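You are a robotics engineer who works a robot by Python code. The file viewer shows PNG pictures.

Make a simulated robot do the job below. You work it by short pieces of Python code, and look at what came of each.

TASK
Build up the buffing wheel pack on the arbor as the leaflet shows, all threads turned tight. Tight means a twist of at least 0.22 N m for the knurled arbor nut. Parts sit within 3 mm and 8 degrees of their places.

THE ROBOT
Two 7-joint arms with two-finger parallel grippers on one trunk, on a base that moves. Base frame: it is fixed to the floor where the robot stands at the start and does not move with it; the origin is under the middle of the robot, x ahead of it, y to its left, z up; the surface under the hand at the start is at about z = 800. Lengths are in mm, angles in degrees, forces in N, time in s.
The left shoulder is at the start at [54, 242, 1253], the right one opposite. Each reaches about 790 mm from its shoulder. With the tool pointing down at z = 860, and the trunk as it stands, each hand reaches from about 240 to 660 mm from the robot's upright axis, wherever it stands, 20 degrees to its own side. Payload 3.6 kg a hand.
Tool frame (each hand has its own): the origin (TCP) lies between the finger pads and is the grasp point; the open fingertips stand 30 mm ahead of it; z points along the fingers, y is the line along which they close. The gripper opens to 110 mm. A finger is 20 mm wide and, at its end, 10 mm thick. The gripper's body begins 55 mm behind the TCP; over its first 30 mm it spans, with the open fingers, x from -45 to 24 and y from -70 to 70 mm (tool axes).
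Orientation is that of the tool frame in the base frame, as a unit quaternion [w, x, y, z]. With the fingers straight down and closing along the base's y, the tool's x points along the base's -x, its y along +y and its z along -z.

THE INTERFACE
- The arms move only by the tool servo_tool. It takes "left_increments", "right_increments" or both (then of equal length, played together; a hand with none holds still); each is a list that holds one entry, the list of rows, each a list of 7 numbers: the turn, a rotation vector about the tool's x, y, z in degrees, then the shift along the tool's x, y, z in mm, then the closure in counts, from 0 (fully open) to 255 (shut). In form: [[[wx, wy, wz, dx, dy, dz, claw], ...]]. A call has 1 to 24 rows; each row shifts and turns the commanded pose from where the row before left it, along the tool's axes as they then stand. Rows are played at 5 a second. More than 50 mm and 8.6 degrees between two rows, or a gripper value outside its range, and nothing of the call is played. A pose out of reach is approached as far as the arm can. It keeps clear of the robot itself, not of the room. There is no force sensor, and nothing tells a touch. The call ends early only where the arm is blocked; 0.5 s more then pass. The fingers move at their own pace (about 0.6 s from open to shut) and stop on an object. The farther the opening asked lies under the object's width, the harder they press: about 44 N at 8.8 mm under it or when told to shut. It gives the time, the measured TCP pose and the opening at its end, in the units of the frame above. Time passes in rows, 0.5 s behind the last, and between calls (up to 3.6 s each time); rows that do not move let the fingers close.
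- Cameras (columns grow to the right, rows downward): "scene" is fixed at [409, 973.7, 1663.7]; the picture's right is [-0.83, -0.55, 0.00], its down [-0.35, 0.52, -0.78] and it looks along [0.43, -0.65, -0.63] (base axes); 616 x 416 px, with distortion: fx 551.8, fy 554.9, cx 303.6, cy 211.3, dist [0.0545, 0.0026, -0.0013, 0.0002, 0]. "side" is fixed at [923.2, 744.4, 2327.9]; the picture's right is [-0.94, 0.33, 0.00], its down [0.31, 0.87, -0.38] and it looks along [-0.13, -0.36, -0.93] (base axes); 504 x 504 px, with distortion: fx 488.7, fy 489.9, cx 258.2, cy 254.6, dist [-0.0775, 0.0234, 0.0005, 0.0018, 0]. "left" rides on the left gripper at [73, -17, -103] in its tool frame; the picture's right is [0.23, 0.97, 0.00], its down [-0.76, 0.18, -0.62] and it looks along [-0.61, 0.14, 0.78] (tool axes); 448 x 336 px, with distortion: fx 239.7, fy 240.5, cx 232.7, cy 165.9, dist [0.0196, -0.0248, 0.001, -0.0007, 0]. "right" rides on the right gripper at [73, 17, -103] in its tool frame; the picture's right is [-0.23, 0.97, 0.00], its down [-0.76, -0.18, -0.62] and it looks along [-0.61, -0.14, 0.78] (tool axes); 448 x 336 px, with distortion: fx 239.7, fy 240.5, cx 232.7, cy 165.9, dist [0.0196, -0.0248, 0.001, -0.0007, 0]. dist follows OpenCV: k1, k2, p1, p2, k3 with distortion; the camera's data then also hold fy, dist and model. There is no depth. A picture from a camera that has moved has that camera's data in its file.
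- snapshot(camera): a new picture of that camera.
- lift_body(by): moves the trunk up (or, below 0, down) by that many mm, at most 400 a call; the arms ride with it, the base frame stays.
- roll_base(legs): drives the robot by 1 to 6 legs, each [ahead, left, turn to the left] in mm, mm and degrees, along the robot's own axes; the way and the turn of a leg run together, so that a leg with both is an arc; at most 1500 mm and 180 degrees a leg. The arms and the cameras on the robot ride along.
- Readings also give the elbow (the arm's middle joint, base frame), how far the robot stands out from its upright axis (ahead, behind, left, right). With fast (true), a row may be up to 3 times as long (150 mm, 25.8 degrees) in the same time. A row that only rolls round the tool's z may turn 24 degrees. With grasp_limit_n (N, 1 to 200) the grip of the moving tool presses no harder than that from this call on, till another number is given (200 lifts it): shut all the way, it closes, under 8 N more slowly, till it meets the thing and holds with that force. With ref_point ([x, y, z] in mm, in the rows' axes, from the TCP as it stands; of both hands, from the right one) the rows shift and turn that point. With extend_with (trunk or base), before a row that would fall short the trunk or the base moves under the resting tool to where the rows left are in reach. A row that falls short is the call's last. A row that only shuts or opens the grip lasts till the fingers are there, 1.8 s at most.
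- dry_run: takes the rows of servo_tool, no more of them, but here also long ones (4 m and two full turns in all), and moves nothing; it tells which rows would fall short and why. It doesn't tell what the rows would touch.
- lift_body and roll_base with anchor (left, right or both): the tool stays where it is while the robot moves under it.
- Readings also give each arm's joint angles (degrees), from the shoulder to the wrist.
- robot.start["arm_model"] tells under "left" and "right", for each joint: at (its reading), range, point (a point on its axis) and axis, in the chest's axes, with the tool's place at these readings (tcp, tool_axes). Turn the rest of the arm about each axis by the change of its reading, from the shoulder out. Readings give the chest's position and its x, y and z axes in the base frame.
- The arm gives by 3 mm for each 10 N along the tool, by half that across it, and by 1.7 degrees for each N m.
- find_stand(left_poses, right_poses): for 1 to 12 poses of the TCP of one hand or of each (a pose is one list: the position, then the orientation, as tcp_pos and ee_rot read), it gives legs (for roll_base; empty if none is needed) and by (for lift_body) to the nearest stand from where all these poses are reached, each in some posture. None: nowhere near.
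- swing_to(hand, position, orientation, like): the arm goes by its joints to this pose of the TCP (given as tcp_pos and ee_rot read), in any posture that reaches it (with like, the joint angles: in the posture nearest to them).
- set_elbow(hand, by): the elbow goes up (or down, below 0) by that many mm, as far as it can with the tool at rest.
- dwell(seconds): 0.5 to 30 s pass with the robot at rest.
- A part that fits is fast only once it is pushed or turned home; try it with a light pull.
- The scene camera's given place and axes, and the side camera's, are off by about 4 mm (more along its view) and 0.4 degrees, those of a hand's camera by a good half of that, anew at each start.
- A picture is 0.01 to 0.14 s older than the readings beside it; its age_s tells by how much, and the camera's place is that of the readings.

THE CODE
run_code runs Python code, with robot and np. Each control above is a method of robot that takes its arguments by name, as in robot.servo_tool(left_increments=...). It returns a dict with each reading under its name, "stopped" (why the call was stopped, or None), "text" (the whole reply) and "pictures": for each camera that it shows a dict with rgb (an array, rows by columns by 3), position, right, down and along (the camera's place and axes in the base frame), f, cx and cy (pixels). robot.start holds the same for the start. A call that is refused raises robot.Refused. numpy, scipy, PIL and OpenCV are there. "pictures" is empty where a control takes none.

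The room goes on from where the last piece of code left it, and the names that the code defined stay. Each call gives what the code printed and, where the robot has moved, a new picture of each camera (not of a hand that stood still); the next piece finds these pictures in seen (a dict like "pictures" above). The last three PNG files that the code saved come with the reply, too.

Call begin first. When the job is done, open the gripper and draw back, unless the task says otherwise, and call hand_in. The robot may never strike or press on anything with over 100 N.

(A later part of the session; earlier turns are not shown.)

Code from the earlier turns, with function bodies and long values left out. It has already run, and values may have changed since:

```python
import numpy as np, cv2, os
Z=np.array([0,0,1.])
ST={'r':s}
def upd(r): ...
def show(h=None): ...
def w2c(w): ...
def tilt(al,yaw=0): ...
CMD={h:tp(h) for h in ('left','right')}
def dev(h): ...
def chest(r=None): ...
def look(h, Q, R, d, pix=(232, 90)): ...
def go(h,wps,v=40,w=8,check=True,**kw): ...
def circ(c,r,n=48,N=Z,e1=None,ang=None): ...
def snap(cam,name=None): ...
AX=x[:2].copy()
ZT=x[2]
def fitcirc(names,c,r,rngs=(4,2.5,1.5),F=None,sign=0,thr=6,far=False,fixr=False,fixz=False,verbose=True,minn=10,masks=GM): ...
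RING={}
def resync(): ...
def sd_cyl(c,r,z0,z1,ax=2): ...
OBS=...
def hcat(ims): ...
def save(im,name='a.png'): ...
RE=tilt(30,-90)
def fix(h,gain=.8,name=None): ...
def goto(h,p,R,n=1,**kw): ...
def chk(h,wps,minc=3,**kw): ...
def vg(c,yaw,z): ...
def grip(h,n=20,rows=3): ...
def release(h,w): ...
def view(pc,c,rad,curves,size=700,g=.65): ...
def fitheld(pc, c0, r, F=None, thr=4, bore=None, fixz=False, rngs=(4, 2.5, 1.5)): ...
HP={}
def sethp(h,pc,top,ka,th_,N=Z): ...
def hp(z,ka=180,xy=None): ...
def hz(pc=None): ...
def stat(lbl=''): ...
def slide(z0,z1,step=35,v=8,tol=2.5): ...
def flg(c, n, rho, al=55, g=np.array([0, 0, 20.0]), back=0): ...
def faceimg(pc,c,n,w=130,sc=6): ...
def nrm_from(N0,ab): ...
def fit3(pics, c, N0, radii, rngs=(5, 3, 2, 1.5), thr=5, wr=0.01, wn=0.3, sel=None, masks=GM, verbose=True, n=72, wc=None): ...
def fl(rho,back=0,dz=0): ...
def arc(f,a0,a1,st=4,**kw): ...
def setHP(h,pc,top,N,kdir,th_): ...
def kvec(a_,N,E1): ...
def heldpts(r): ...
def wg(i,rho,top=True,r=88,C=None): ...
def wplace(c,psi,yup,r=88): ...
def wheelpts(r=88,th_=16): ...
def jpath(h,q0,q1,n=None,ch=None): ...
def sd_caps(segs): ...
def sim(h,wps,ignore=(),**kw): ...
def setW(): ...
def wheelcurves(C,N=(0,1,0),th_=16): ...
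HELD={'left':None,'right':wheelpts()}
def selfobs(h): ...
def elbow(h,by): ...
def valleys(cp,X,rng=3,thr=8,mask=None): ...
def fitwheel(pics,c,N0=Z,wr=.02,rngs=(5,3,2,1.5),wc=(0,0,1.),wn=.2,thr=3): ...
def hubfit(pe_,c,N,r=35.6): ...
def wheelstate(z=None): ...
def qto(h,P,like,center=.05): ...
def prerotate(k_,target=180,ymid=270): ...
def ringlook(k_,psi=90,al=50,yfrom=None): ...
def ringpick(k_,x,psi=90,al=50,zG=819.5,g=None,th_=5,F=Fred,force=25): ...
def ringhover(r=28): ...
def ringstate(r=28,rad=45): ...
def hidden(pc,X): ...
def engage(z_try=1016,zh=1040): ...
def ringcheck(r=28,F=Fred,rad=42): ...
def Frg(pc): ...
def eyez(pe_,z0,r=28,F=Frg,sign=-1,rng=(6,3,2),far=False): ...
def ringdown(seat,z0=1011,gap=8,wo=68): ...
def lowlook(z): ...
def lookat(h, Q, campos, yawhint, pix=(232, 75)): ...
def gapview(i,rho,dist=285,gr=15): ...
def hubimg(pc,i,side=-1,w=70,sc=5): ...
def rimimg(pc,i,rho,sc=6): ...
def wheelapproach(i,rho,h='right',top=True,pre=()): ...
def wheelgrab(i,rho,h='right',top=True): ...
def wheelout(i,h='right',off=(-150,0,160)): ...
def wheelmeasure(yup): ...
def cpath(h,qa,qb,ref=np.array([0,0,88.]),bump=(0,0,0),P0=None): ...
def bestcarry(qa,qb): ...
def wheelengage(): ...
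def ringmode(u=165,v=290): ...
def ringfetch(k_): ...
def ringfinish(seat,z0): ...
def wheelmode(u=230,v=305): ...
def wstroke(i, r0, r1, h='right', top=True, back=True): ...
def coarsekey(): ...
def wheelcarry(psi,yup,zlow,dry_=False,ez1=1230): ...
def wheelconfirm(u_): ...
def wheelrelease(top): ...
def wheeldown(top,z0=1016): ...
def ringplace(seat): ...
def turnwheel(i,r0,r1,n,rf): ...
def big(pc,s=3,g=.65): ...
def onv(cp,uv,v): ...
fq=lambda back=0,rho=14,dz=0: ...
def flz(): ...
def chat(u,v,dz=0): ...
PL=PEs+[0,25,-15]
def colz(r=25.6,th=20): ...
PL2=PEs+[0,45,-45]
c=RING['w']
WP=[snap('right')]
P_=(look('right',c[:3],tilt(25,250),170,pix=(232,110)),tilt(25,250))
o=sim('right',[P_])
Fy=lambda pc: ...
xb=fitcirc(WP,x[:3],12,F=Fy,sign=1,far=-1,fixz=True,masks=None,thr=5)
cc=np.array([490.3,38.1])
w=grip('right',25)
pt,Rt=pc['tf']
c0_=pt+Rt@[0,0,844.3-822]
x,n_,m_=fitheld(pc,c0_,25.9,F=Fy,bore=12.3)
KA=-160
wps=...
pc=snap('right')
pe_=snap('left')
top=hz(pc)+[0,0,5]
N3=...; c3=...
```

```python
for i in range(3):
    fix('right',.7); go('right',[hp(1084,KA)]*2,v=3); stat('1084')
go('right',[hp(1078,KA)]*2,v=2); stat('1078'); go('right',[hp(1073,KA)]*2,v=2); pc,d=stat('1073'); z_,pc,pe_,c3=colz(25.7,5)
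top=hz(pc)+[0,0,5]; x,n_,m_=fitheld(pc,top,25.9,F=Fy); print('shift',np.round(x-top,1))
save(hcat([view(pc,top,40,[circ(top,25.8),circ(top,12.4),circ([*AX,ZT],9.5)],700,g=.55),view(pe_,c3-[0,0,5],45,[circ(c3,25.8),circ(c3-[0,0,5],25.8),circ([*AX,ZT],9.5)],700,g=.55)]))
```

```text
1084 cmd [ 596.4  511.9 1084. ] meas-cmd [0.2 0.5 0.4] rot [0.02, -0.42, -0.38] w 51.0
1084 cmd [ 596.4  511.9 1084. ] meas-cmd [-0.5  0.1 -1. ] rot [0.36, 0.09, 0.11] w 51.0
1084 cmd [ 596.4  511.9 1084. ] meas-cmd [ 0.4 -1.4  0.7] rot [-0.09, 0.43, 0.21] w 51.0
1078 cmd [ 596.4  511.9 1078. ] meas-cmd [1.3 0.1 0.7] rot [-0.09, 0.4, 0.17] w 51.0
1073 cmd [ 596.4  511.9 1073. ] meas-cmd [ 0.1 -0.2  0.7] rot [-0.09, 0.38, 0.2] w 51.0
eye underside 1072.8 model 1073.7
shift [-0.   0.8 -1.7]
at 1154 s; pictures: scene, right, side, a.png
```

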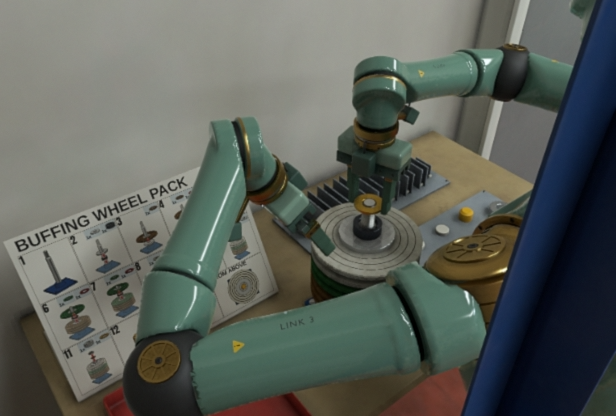

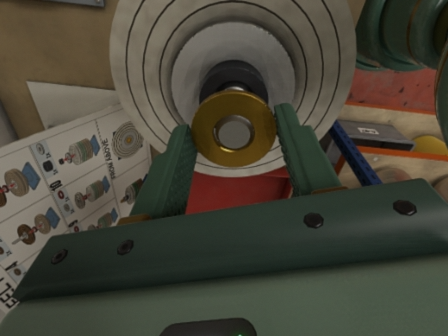

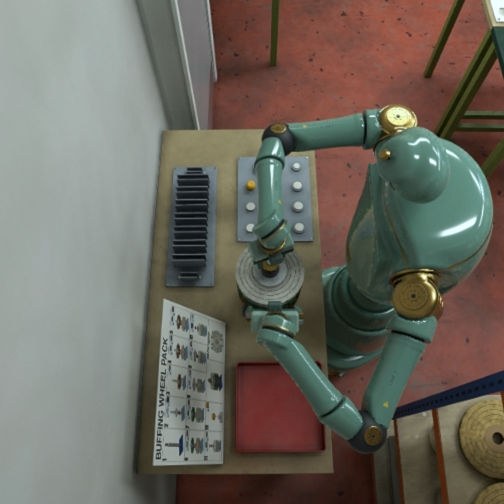

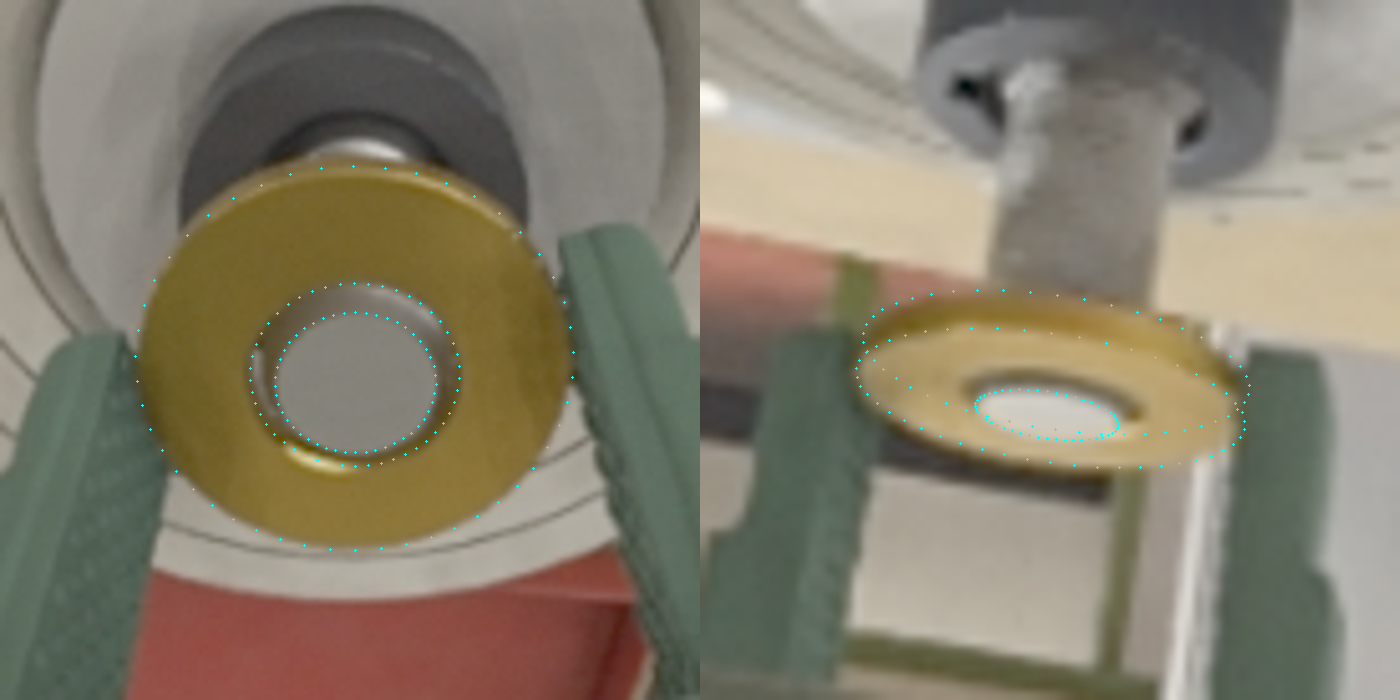

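```python
go('right',[hp(1066,KA)]*2,v=2); pc,d=stat('1066'); z2=colz(25.7,5)[0]
assert z2<1069.5
slide(1066,1038.3,step=14,v=4,tol=2.8); z2,pc,pe_,c3=colz(25.7,5)
release('right',66); HELD['right']=None; p,R=CMD['right']; go('right',[(p+[0,0,25],R)]*2,v=12); pcA=snap('right')
go('right',[(p+[0,0,70],R),(p+[10,-110,80],R)],v=25); OBS['collar']=sd_cyl(AX,26,1015,1040)
go('left',[(PL2,RE)]*2); pe_=snap('left')
c3,N3,r3=fit3([pe_],[*AX,1040],Z,[(25.8,0,0),(25.8,-1,-5)],wr=30,wn=30,wc=(5,5,0),rngs=(3,2,1.5),sel=lambda p_,X,i:X[:,1]>X[:,1].mean()-5)
c4,N4,r4=fit3([pe_],[*AX,1015],Z,[(49.7,0,0)],wr=30,wn=30,wc=(5,5,0),rngs=(3,2,1.5),sel=lambda p_,X,i:X[:,1]>X[:,1].mean()-5)
save(hcat([view(pcA,[*AX,1040],55,[circ([*AX,1040],25.8)],700,g=.5),view(pe_,c3-[0,0,0],60,[circ(c3,25.8),circ(c3-[0,0,25],25.8),circ(c4,49.8)],900,g=.55)]))
```

```text
1066 cmd [ 596.4  511.9 1066. ] meas-cmd [ 0.3 -0.1  0.8] rot [-0.09, 0.42, 0.18] w 51.0
eye underside 1066.2 model 1066.8
1052 cmd [ 596.4  511.9 1052. ] meas-cmd [0.5 0.2 0.9] rot [-0.16, 0.47, 0.14] w 51.0
1038 cmd [ 596.4  511.9 1038.3] meas-cmd [ 0.4 -1.   1.5] rot [-0.1, 0.44, 0.21] w 51.0
eye underside 1038.7 model 1039.8
open 66.2
c [596.88, 511.89, 1039.19] N [0.0, -0.0, 1.0] r [25.8, 25.8] [38, 35] med 0.18
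c [596.68, 511.88, 1014.23] N [0.0, 0.0, 1.0] r [49.7] [37] med 0.42
at 1162 s; pictures: scene, right, left, side, a.png
```

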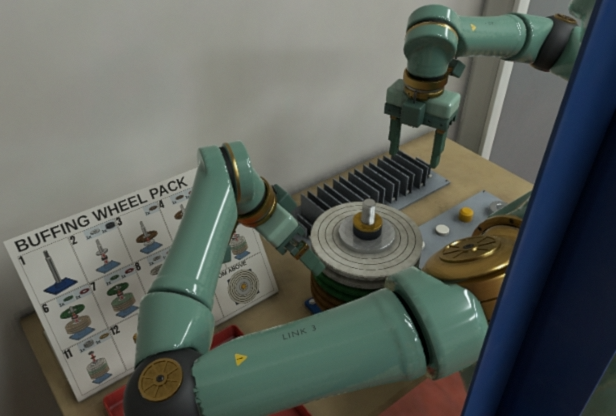

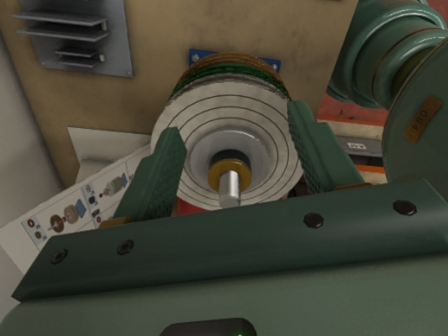

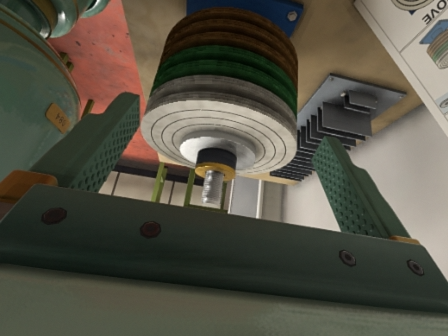

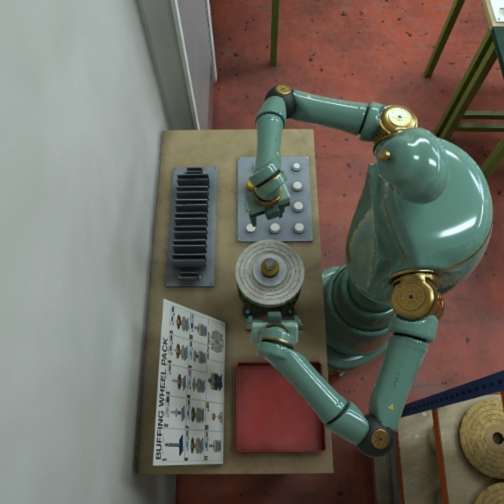

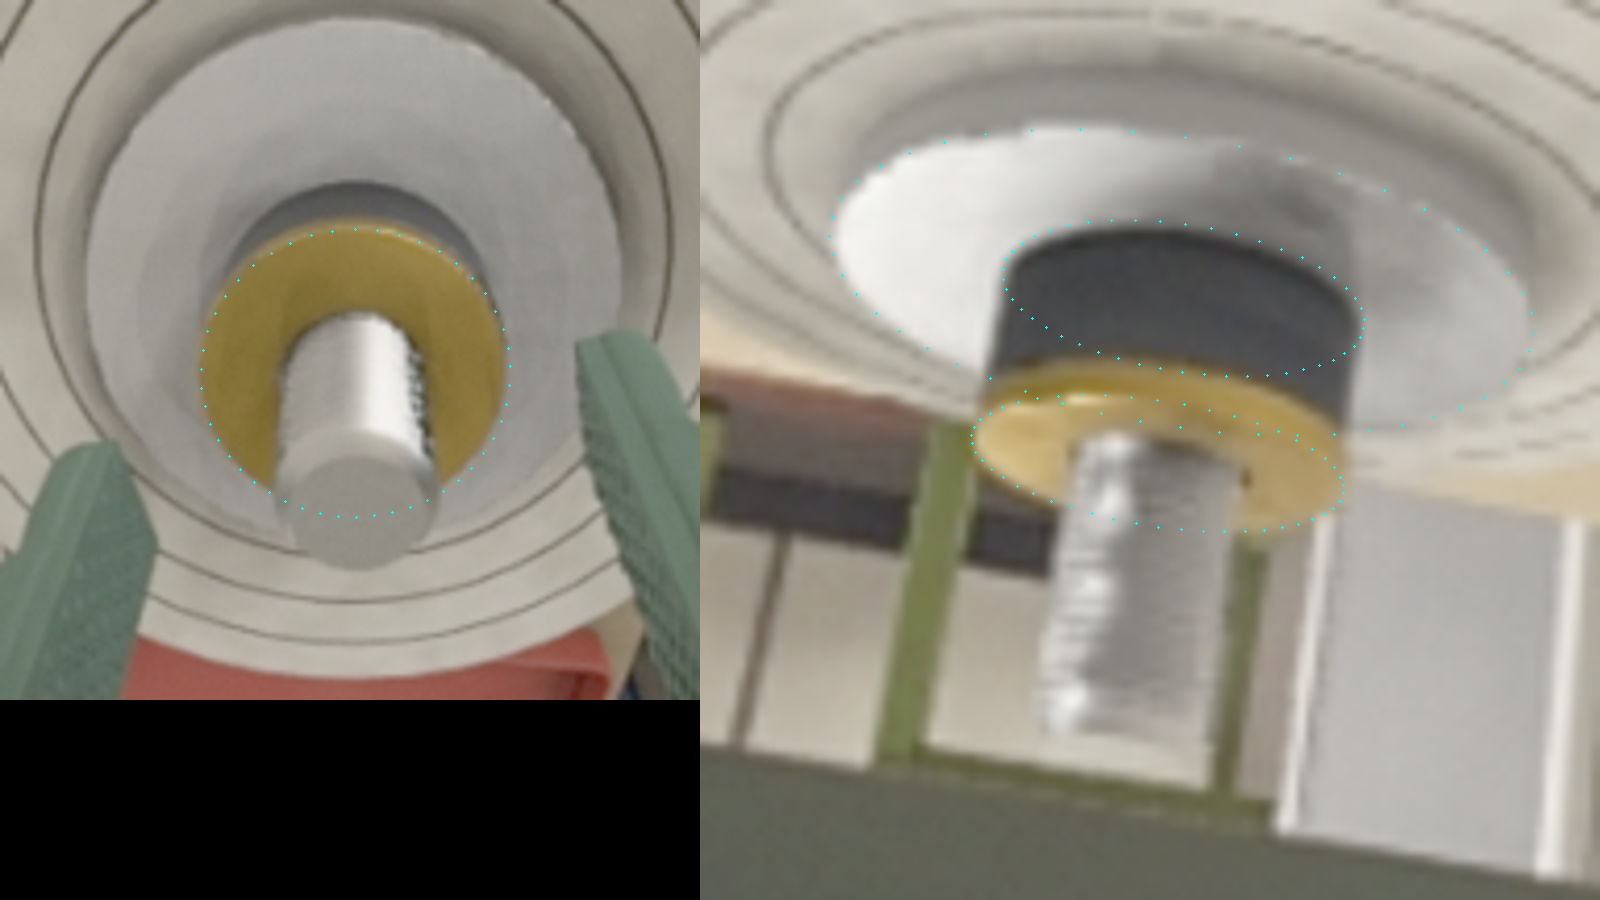

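```python
c=RING['n']
wps=[vg([620,300],140,1120),vg([620,130],170,1000),vg(c,180,920)+(w2c(70),),vg(c,180,880)]; chk('right',wps); go('right',wps); goto('right',*wps[-1]); pc=snap('right'); show('right')
xb=fitcirc([pc],[*c[:2],827.8],12.5,fixz=True,rngs=(3,2,1.5),masks=None); xt=fitcirc([pc],xb[:3],24.2,fixz=True,rngs=(2,1.5),masks=None)
sim('right',[vg(c,180,842)],ignore=('n',))
save(view(pc,xb[:3],40,[circ(xb[:3],xb[3]),circ(xt[:3],xt[3])],700,g=.6))
```

```text
sim rows 21 err 0.0 margin 26 minJ6 74 q [  80   69 -105  100 -122   74   14] ['fing-n:23.4@20']
right T [616.5  39.6 881.2] x [1.0, -0.001, 0.002] z [0.002, -0.002, -1.0] w 70.1 J [73.2, 70.0, -95.7, 101.0, -125.6, 77.4, 12.8] elb [ 386.1  -83.3 1195.8]
base [205.5 440.5] -19.2 chest [ 241.3  441.8 1251.8] t 1166.9 stopped None
[616.16, 41.63, 827.8, 12.71] 1 50 0.12
[615.91, 41.84, 827.8, 24.13] 1 50 0.32
sim rows 2 err 0.0 margin 39 minJ6 72 q [  69   66  -96   95 -125   72   14] ['fing-plate:4.0@1', 'fing-table:8.0@1']
at 1167 s; pictures: scene, right, side, a.png
```

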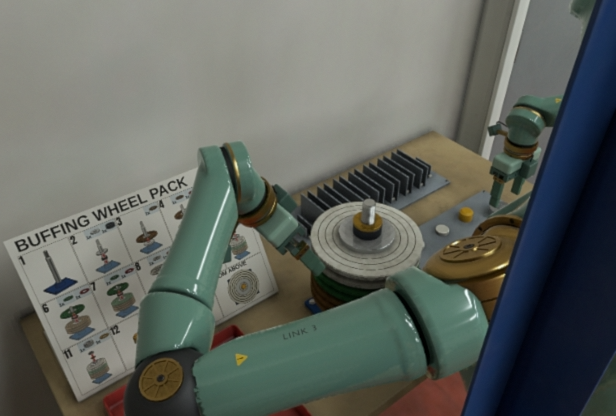

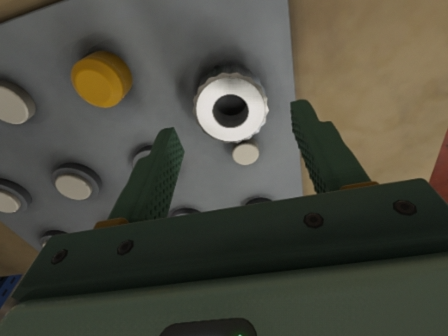

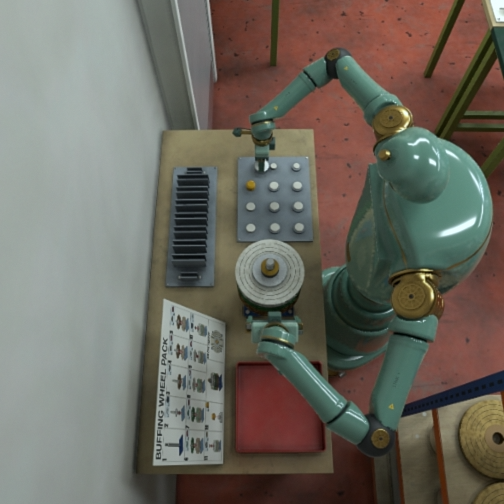

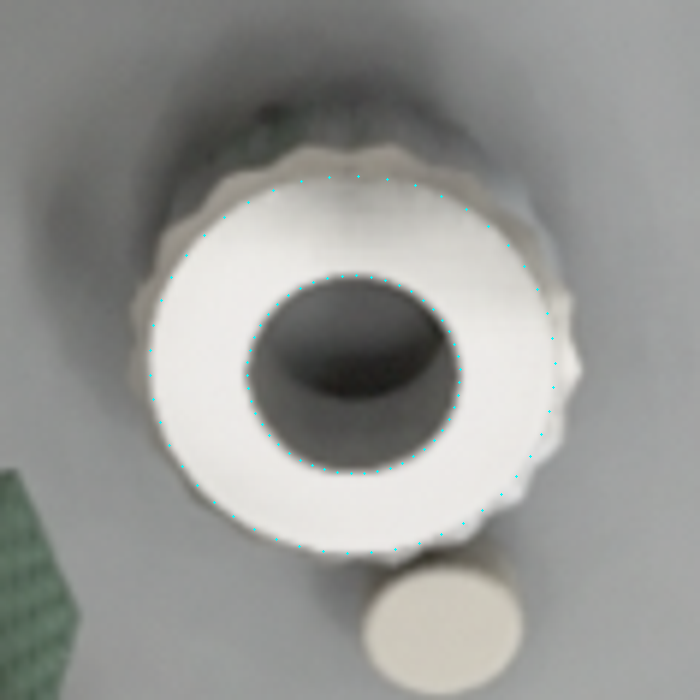

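```python
CP=[pc]; cc=np.array([616.5,41.0]); go('right',[vg(cc,180,868)]*2,v=10); fix('right',.5); go('right',[vg(cc,180,842.3)]*2,v=8); print(dev('right'))
w=grip('right',30); assert 48<w<55
go('right',[vg(cc,180,860)],v=5); go('right',[vg(cc,180,950)]*2,v=30); OBS.pop('n'); pc=snap('right'); pt,Rt=pc['tf']; c0_=pt+Rt@[0,0,842.3-828]
x,n_,m_=fitheld(pc,c0_,24.2,bore=12.6); print(np.round(Rt.T@(x-c0_),1),n_,m_,ST['r']['right_width'])
save(view(pc,x[:3],36,[circ(x[:3],24.2),circ(x[:3],12.6),circ(x-[0,0,20],12.6)],700,g=.6))
```

```text
(array([-0.4, -0.2,  1.6]), [-0.11, -0.02, -0.04])
grip width 54.0 dev (array([-0.7,  0.1,  1.7]), [-0.23, -0.04, 0.19])
[1.3 0.1 0.1] 81 0.1688504773712433 54.0
at 1174 s; pictures: scene, right, side, a.png
```

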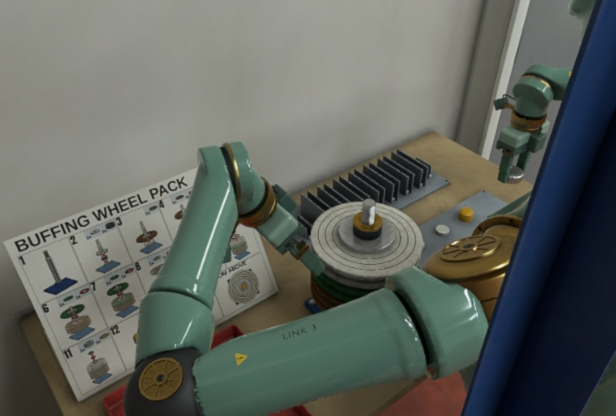

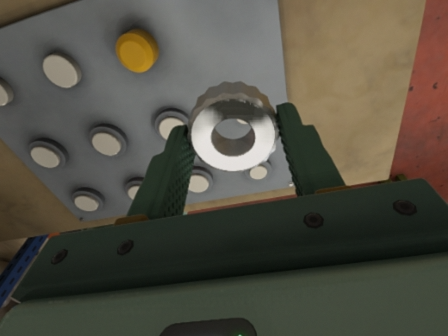

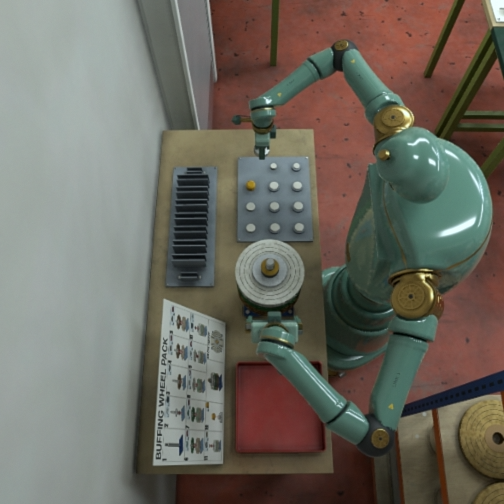

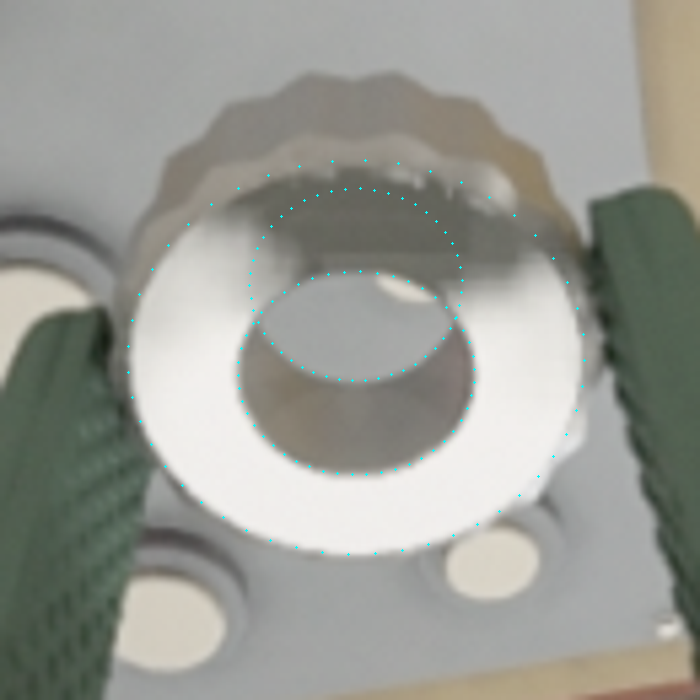

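```python
CP.append(pc); setHP('right',pc,x,Z,np.array([1.,0,0]),20); HELD['right']=heldpts(27.5); print(HP['c'])
wps=[vg([620,150],175,1030),vg([620,290],160,1060)]; chk('right',wps,held=heldpts(27.5)); go('right',wps,v=30)
r=upd(robot.lift_body(by=120)); resync(); print(r['stopped']); show('right'); show('left'); print(chest())
```

```text
[ 1.3  0.1 34.4]
sim rows 12 err 0.0 margin 26 minJ6 93 q [  95   41  -89  116 -126  110   59] []
None
right T [ 618.2  290.1 1180.5] x [0.94, -0.341, 0.005] z [0.006, 0.002, -1.0] w 54.0 J [90.9, 39.2, -89.0, 111.2, -126.5, 110.1, 56.5] elb [ 500.1   26.5 1370.2]
base [205.5 440.5] -19.2 chest [ 219.1  439.8 1372.8] t 1178.1 stopped None
left T [ 592.1  689.1 1210.3] x [0.0, 0.866, -0.5] z [0.001, -0.5, -0.866] w 110.1 J [57.4, 65.7, -47.8, 116.4, -107.7, 100.4, 104.9] elb [ 368.2  959.6 1301.8]
base [205.5 440.5] -19.2 chest [ 219.1  439.8 1372.8] t 1178.1 stopped None
(array([ 219.1,  439.8, 1372.8]), array([[ 1., -0.,  0.],
       [ 0.,  1.,  0.],
       [-0., -0.,  1.]]))
at 1178 s; pictures: scene, right, left, side
```

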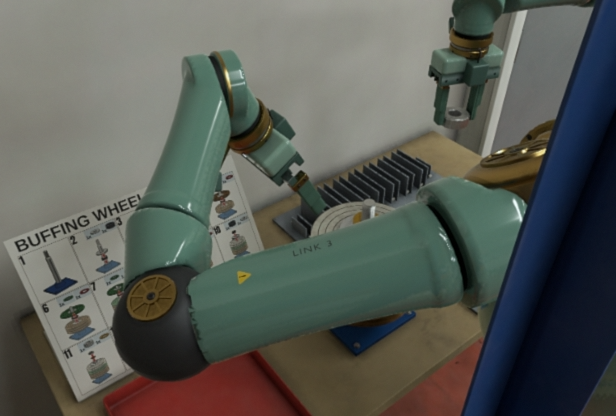

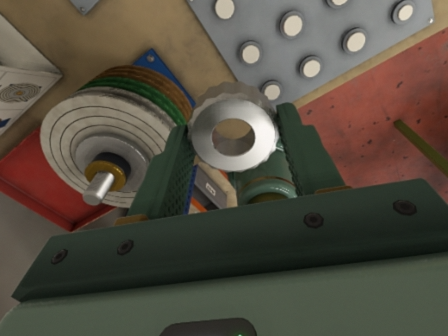

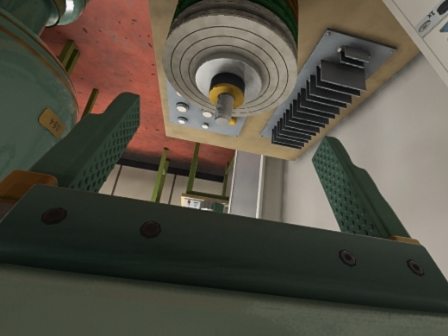

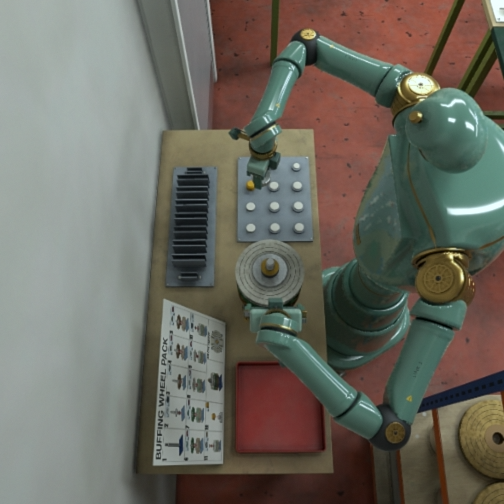

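```python
PL3=np.array([592.,680,1118]); chk('left',[(PL3,RE)],lim=60); go('left',[(PL3,RE)]*2)
nz=lambda z,yaw,xy=None: hp(z,yaw-180,xy)
wps=[nz(1120,130,[600,450]),nz(1105,110),nz(1092,110)]; chk('right',wps,held=heldpts(27.5)); go('right',wps,v=25); goto('right',*nz(1088,110)); show('right')
print([l for l in ST['r']['text'].splitlines() if 'allow' in l])
sim('right',[nz(1088,y_) for y_ in range(120,391,10)],lim=60,ignore=('thread',))
print(robot.dry_run(right_increments=[[[0,0,-20,0,0,0,255]]*14])['text'])
pc=snap('right'); pe_=snap('left'); top=hz(pc)+[0,0,20]
save(hcat([view(pc,top,45,[circ(top,24.2),circ(top,12.6),circ(top-[0,0,20],12.6),circ([*AX,ZT],9.5)],700,g=.55),view(pe_,top-[0,0,30],55,[circ(top,24.2),circ(top-[0,0,20],24.2),circ([*AX,ZT],9.5),circ([*AX,1040],25.8)],900,g=.55)]))
```

```text
sim rows 4 err 0.0 margin 28 minJ6 87 q [  48   64  -53  114 -111   87  105] []
sim rows 11 err 0.0 margin 23 minJ6 104 q [  86    0  -93   86 -128  104  124] ['held-thread:12.0@10', 'fing-thread:22.5@10']
right T [ 595.6  515.3 1123.3] x [0.346, -0.938, -0.0] z [-0.003, -0.001, -1.0] w 54.0 J [78.7, -0.1, -85.6, 85.9, -141.1, 114.4, 117.3] elb [ 544.   229.6 1305.2]
base [205.5 440.5] -19.2 chest [ 219.6  440.6 1371.9] t 1182.9 stopped None
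["right joints allow a turn about the tool's z of: [70.0, -300.0]"]
sim rows 56 err 0.0 margin 20 minJ6 83 q [ 100   -3 -111   86 -103   83 -148] ['fing-collar:52.4@39', 'body-other:56.6@35', 'fing-shaft:59.4@10']
every row is in reach
at 1183 s; pictures: scene, right, left, side, a.png
```

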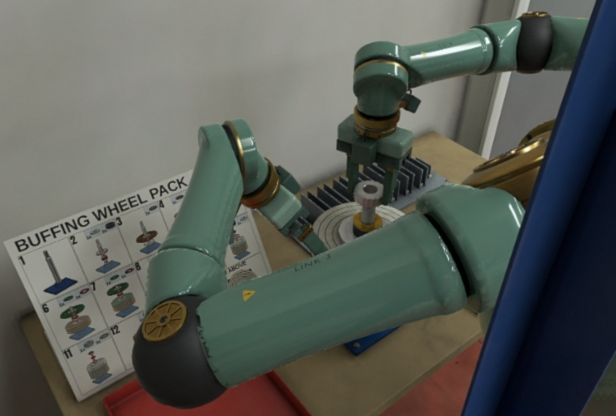

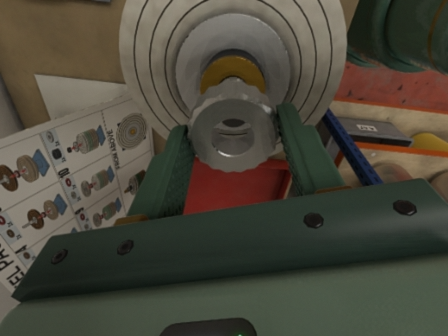

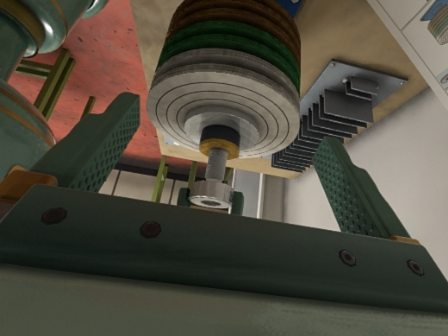

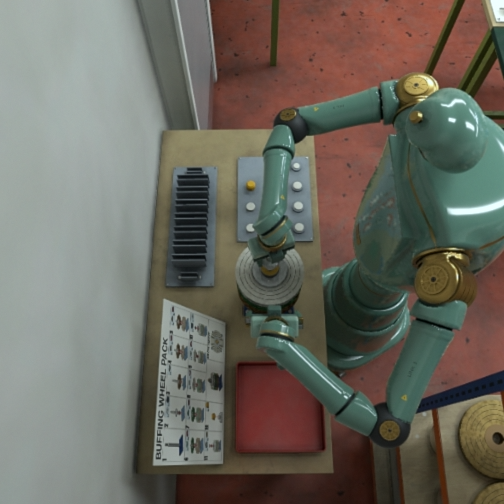

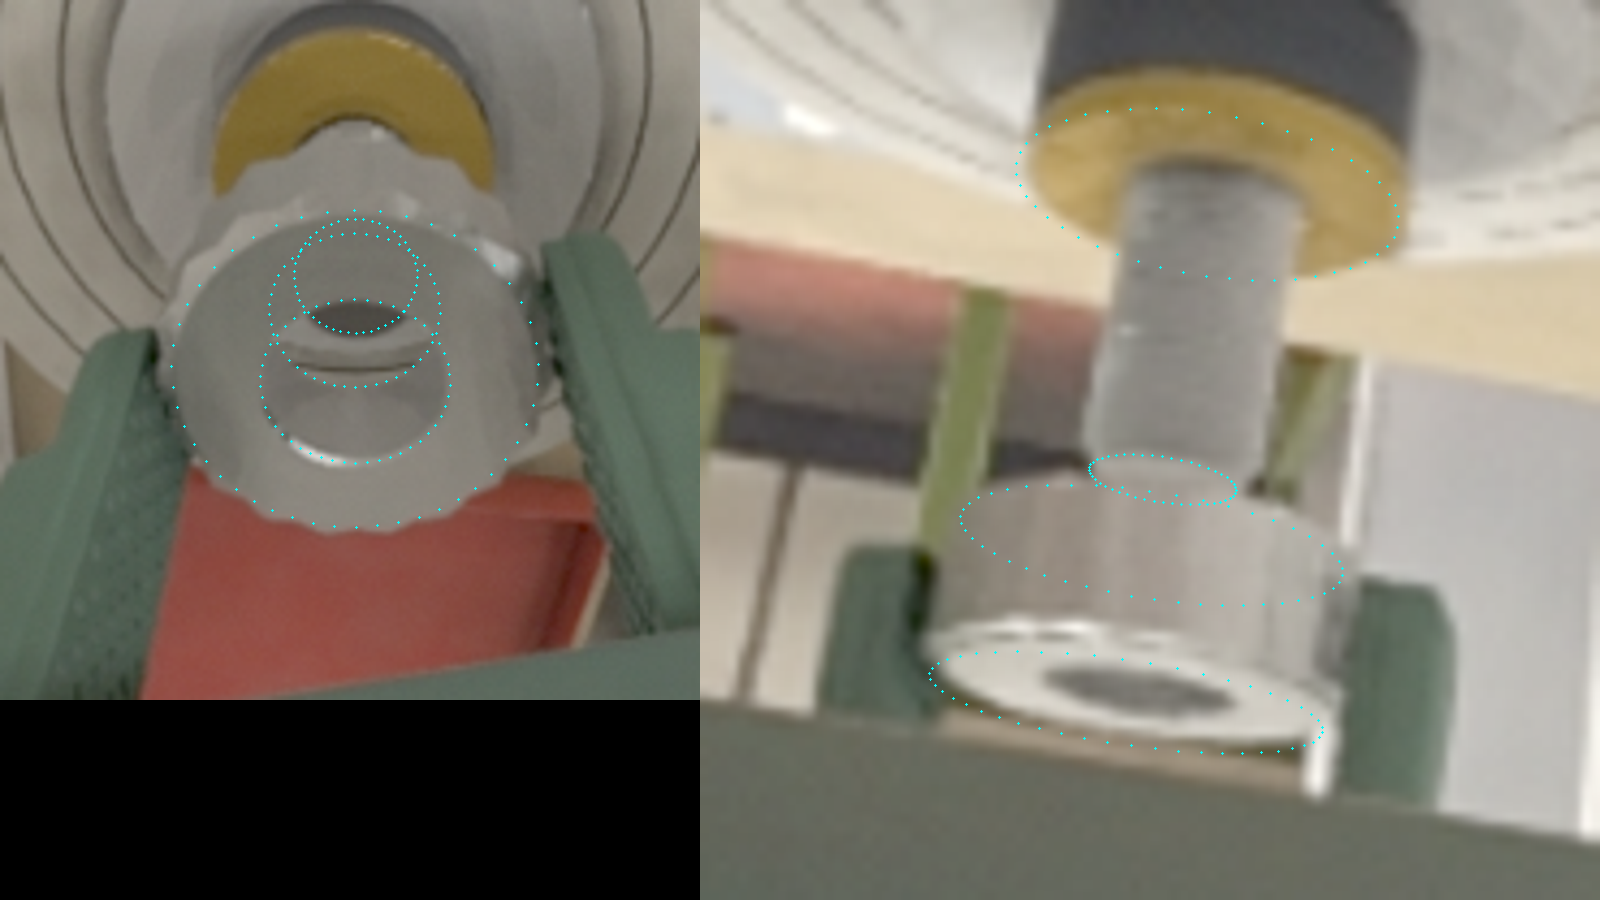

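```python
fix('right',.7); go('right',[nz(1090,110)]*2)
for y_ in (170,230,290,350,385):
    y0=110 if y_==170 else yl
    go('right',[nz(1090,a_) for a_ in np.linspace(y0,y_,4)[1:]]+[nz(1090,y_)]); stat(str(y_)); yl=y_; print(ST['r']['right_joint angles'])
print([l for l in ST['r']['text'].splitlines() if 'allow' in l])
```

```text
170 cmd [ 596.4  511.9 1090. ] meas-cmd [2.4 0.8 0.7] rot [-0.18, 0.11, -0.05] w 54.0
[84.7, 0.1, -92.2, 86.0, -130.4, 106.0, 62.8]
230 cmd [ 596.4  511.9 1090. ] meas-cmd [0.9 0.9 0. ] rot [-0.15, 0.15, -0.18] w 54.0
[90.7, -0.5, -99.2, 86.3, -120.0, 97.1, 7.5]
290 cmd [ 596.4  511.9 1090. ] meas-cmd [ 2.2  1.  -0.9] rot [0.12, -0.07, 0.01] w 54.0
[95.5, -1.2, -104.9, 86.3, -111.9, 89.7, -49.9]
350 cmd [ 596.4  511.9 1090. ] meas-cmd [ 0.4  1.1 -0.7] rot [-0.08, 0.11, 0.06] w 54.0
[97.5, -2.2, -107.9, 85.8, -107.8, 86.1, -109.1]
385 cmd [ 596.4  511.9 1090. ] meas-cmd [ 1.4  1.1 -1. ] rot [-0.13, 0.15, 0.15] w 54.0
[99.4, -3.0, -110.1, 85.4, -104.2, 83.5, -143.7]
["right joints allow a turn about the tool's z of: [340.0, -30.0]"]
at 1194 s; pictures: scene, right, side
```

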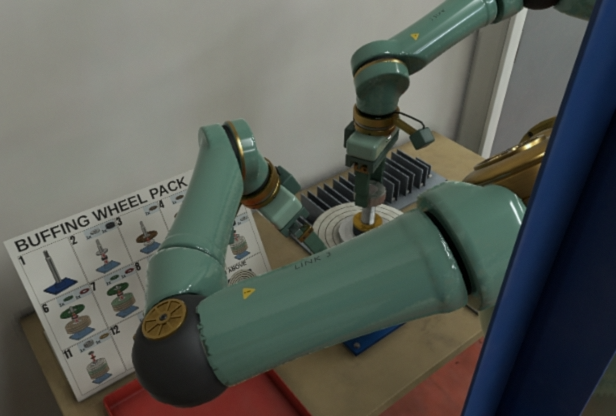

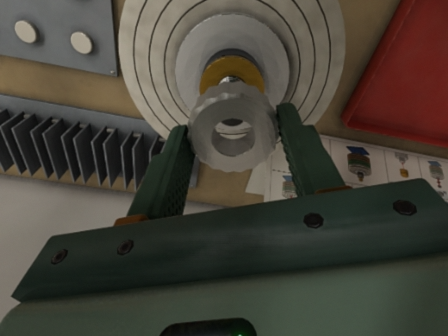

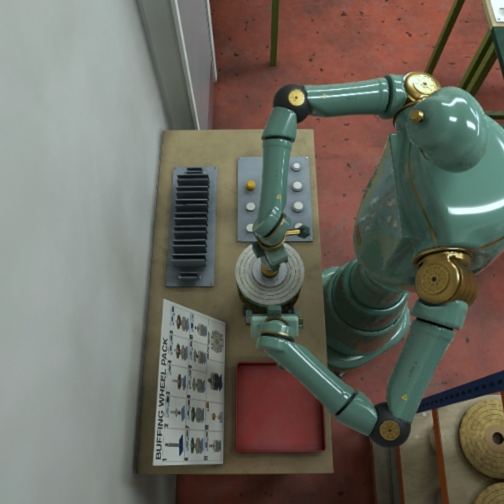

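```python
WREF=np.array([*AX,1004.3])
def vis(pc=None):
    # the hand's place, measured against the stitch rings of the top wheel
    pc=pc or snap('right'); import io,contextlib
    with contextlib.redirect_stdout(io.StringIO()):
        c,N,r_=fit3([pc],WREF,Z,[(49.75,1,10.6)],wr=30,wn=30,rngs=(3,2,1.5),sel=lambda p_,X,i:~hidden(p_,X))
        c2,N2,r2=fitwheel([pc],WREF,wr=30,wc=(0,0,0),rngs=(3,2,1.5))
    return pc,c2-WREF,c-WREF
for i in range(2): fix('right',.6); go('right',[nz(1085,385)]*2,v=3); stat('1085')
for z in (1085,1081,1078,1075):
    go('right',[nz(z,385)]*3,v=2); pc,d1,d2=vis(); print(z,'read',np.round(hz(pc),1),'vis',np.round(hz(pc)-d1,1),np.round(hz(pc)-d2,1))
```

```text
1085 cmd [ 596.4  511.9 1085. ] meas-cmd [-0.4 -0.4  0.4] rot [0.23, -0.06, 0.01] w 54.0
1085 cmd [ 596.4  511.9 1085. ] meas-cmd [-0.4 -0.3  0.5] rot [0.16, -0.09, -0.0] w 54.0
1085 read [ 596.   511.6 1085.6] vis [ 596.1  512.3 1084.4] [ 595.9  512.1 1086.3]
1081 read [ 596.1  511.5 1080.7] vis [ 595.5  512.4 1079.9] [ 595.4  512.3 1082.1]
1078 read [ 595.6  511.8 1077.2] vis [ 595.5  512.4 1076.3] [ 595.3  512.4 1078.3]
1075 read [ 596.6  511.  1073.7] vis [ 596.   511.9 1073.6] [ 595.9  511.7 1075.6]
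at 1199 s; pictures: scene, right, side
```

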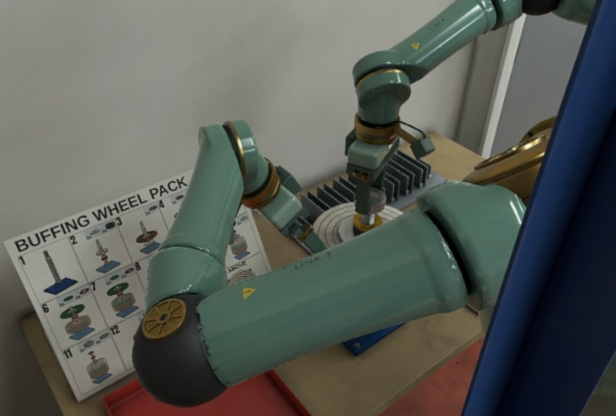

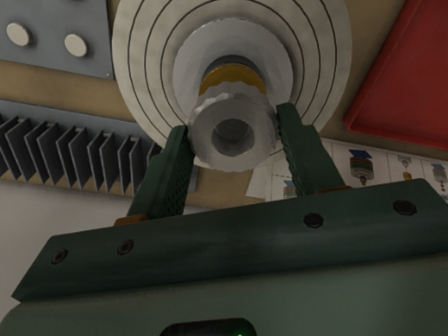

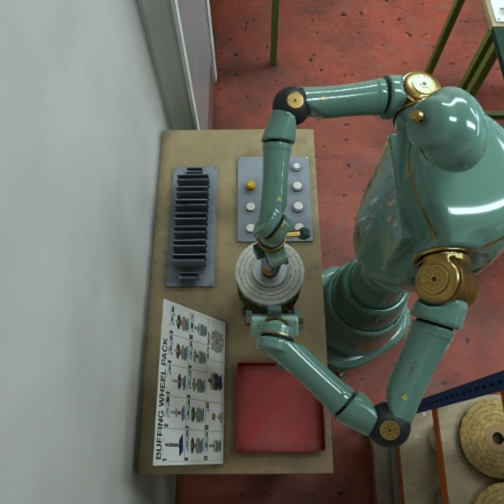

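```python
def nutin(pc):
    top=hz(pc)+[0,0,20]; x,n_,m_=fitheld(pc,top,24.2,bore=12.6,rngs=(2.5,1.5)); return pc['tf'][1].T@(x-top)
z=1075; zprev=1073.6
while z>1044:
    z-=2.5; go('right',[nz(z,385)]*3,v=2); pc,d1,d2=vis(); zv=(hz(pc)-d1)[2]; print(z,'read',np.round(hz(pc),1),'vis',np.round(hz(pc)-d1,1),np.round(hz(pc)-d2,1),'in hand',np.round(nutin(pc),1))
    if zv-z>.3 or zprev-zv<1.0: break
    zprev=zv
pe_=snap('left'); top=hz(pc)+[0,0,20]
save(hcat([view(pc,top,45,[circ(top,24.2),circ(top,12.6),circ([*AX,ZT],9.5)],700,g=.55),view(pe_,top-[0,0,20],55,[circ(top,24.2),circ(top-[0,0,20],24.2),circ([*AX,ZT],9.5),circ([*AX,1040],25.8)],900,g=.55)]))
```

```text
1072.5 read [ 596.4  511.3 1072.4] vis [ 596.6  511.7 1072.1] [ 596.5  511.6 1073.8] in hand [ 1.   0.2 -2.5]
1070.0 read [ 597.2  512.4 1070.4] vis [ 596.4  512.5 1069.8] [ 596.2  512.3 1071.7] in hand [ 1.4  0.3 -3.4]
1067.5 read [ 596.3  511.5 1068.4] vis [ 596.1  511.4 1067.5] [ 595.9  511.2 1069.3] in hand [ 0.7  0.1 -1.8]
1065.0 read [ 596.3  511.8 1066.4] vis [ 595.8  511.7 1065.3] [ 595.5  511.5 1067. ] in hand [ 0.8  0.3 -2.2]
1062.5 read [ 595.5  511.4 1063.5] vis [ 595.6  512.  1062.5] [ 595.3  511.8 1064.4] in hand [ 0.7  0.2 -2.1]
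1060.0 read [ 596.1  512.5 1060.7] vis [ 595.7  512.3 1060.1] [ 595.6  512.2 1062.1] in hand [ 1.1  0.3 -2.6]
1057.5 read [ 596.2  512.2 1057.4] vis [ 595.6  512.2 1056.9] [ 595.5  512.1 1059. ] in hand [ 1.7  0.4 -3.7]
1055.0 read [ 596.2  512.7 1056.6] vis [ 596.   512.5 1055.6] [ 595.8  512.4 1057.2] in hand [ 0.9  0.7 -3.2]
at 1206 s; pictures: scene, right, side, a.png
```

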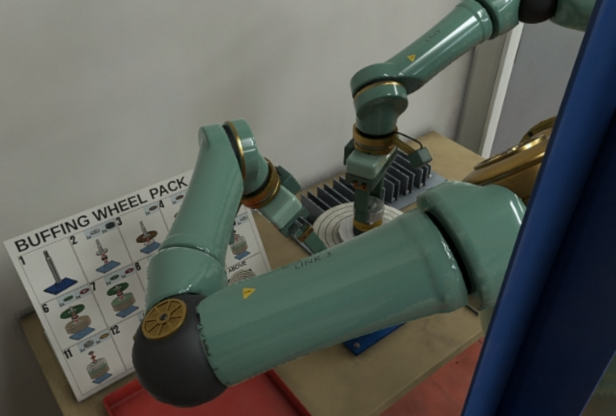

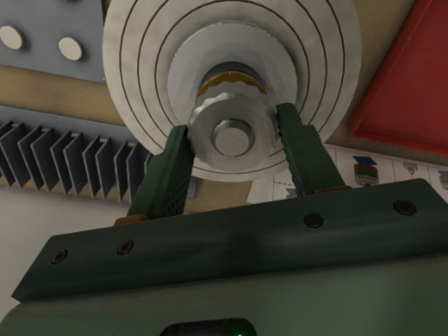

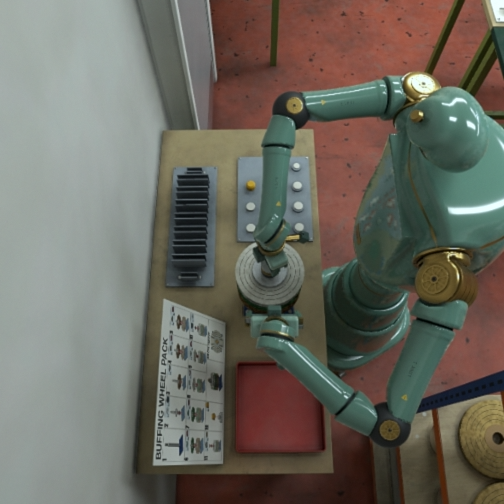

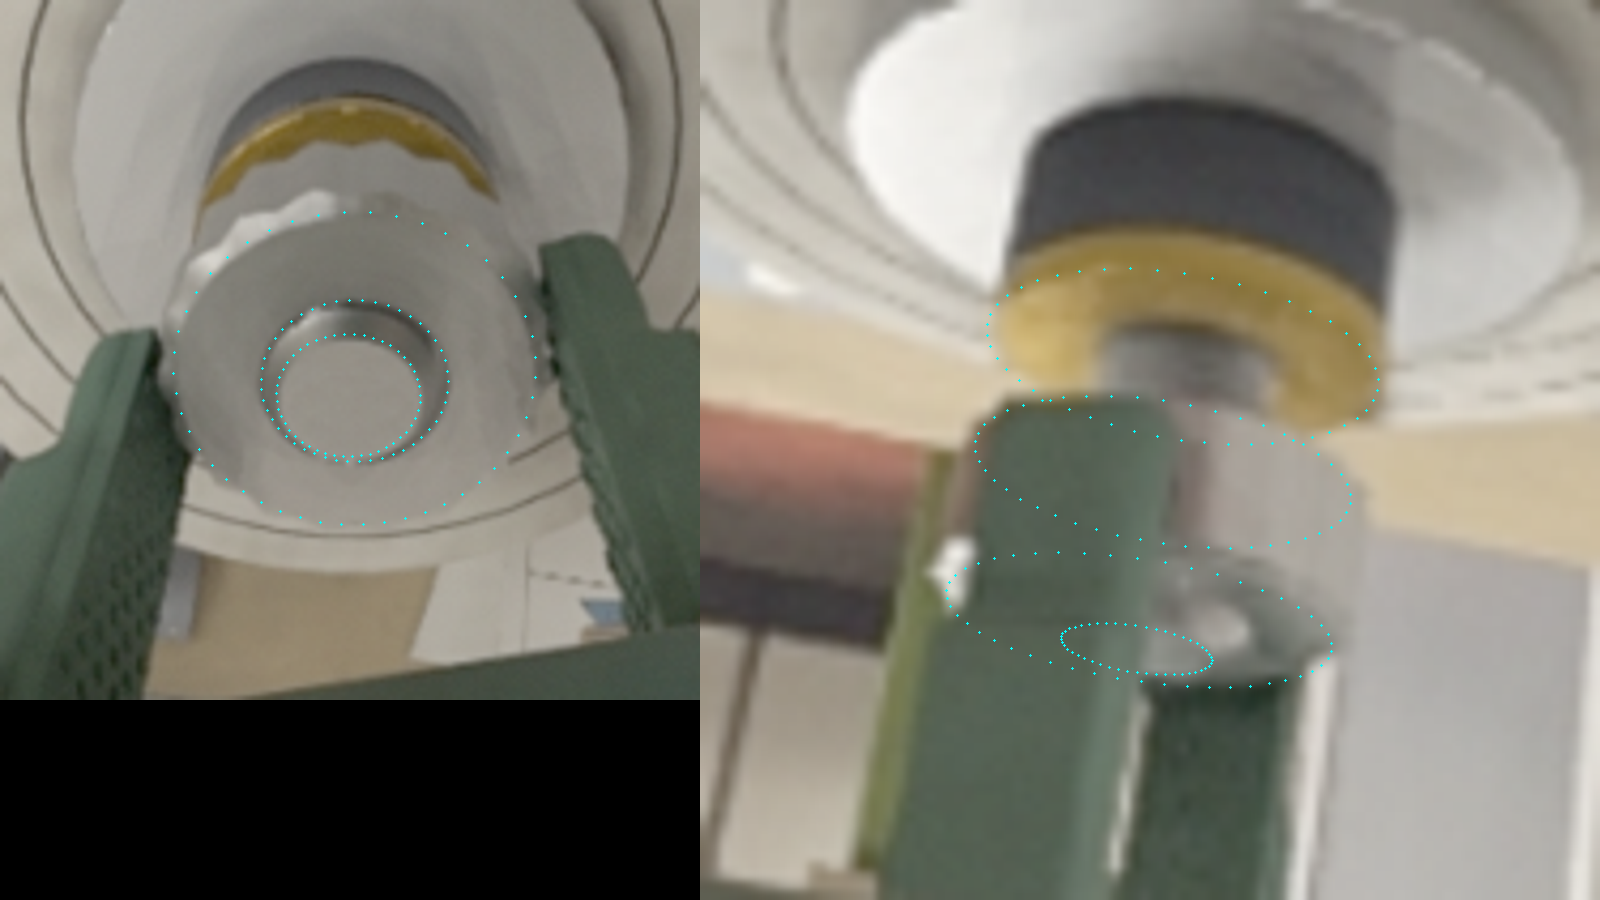

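```python
while z>1042:
    z-=2; go('right',[nz(z,385)]*3,v=2); pc,d1,d2=vis(); zv=(hz(pc)-d1)[2]; print(z,'read',np.round(hz(pc),1),'vis',np.round(hz(pc)-d1,1),np.round(hz(pc)-d2,1))
    if zv-z>1.7: break
pe_=snap('left'); top=hz(pc)+[0,0,20]
save(hcat([view(pc,top,45,[circ(top,24.2),circ(top,12.6),circ([*AX,ZT],9.5)],700,g=.55),view(pe_,top-[0,0,20],55,[circ(top,24.2),circ(top-[0,0,20],24.2),circ([*AX,ZT],9.5),circ([*AX,1040],25.8)],900,g=.55)]))
```

```text
1053.0 read [ 596.4  511.  1054.8] vis [ 596.1  511.6 1053.6] [ 596.1  511.6 1056.4]
1051.0 read [ 596.   511.8 1052. ] vis [ 595.8  511.5 1051.8] [ 595.9  511.5 1054.7]
1049.0 read [ 596.2  512.1 1049.8] vis [ 596.2  511.9 1048.9] [ 596.1  511.9 1050.8]
1047.0 read [ 596.2  512.1 1049.7] vis [ 596.2  512.  1048.9] [ 596.2  511.9 1051.2]
at 1209 s; pictures: scene, right, side, a.png
```

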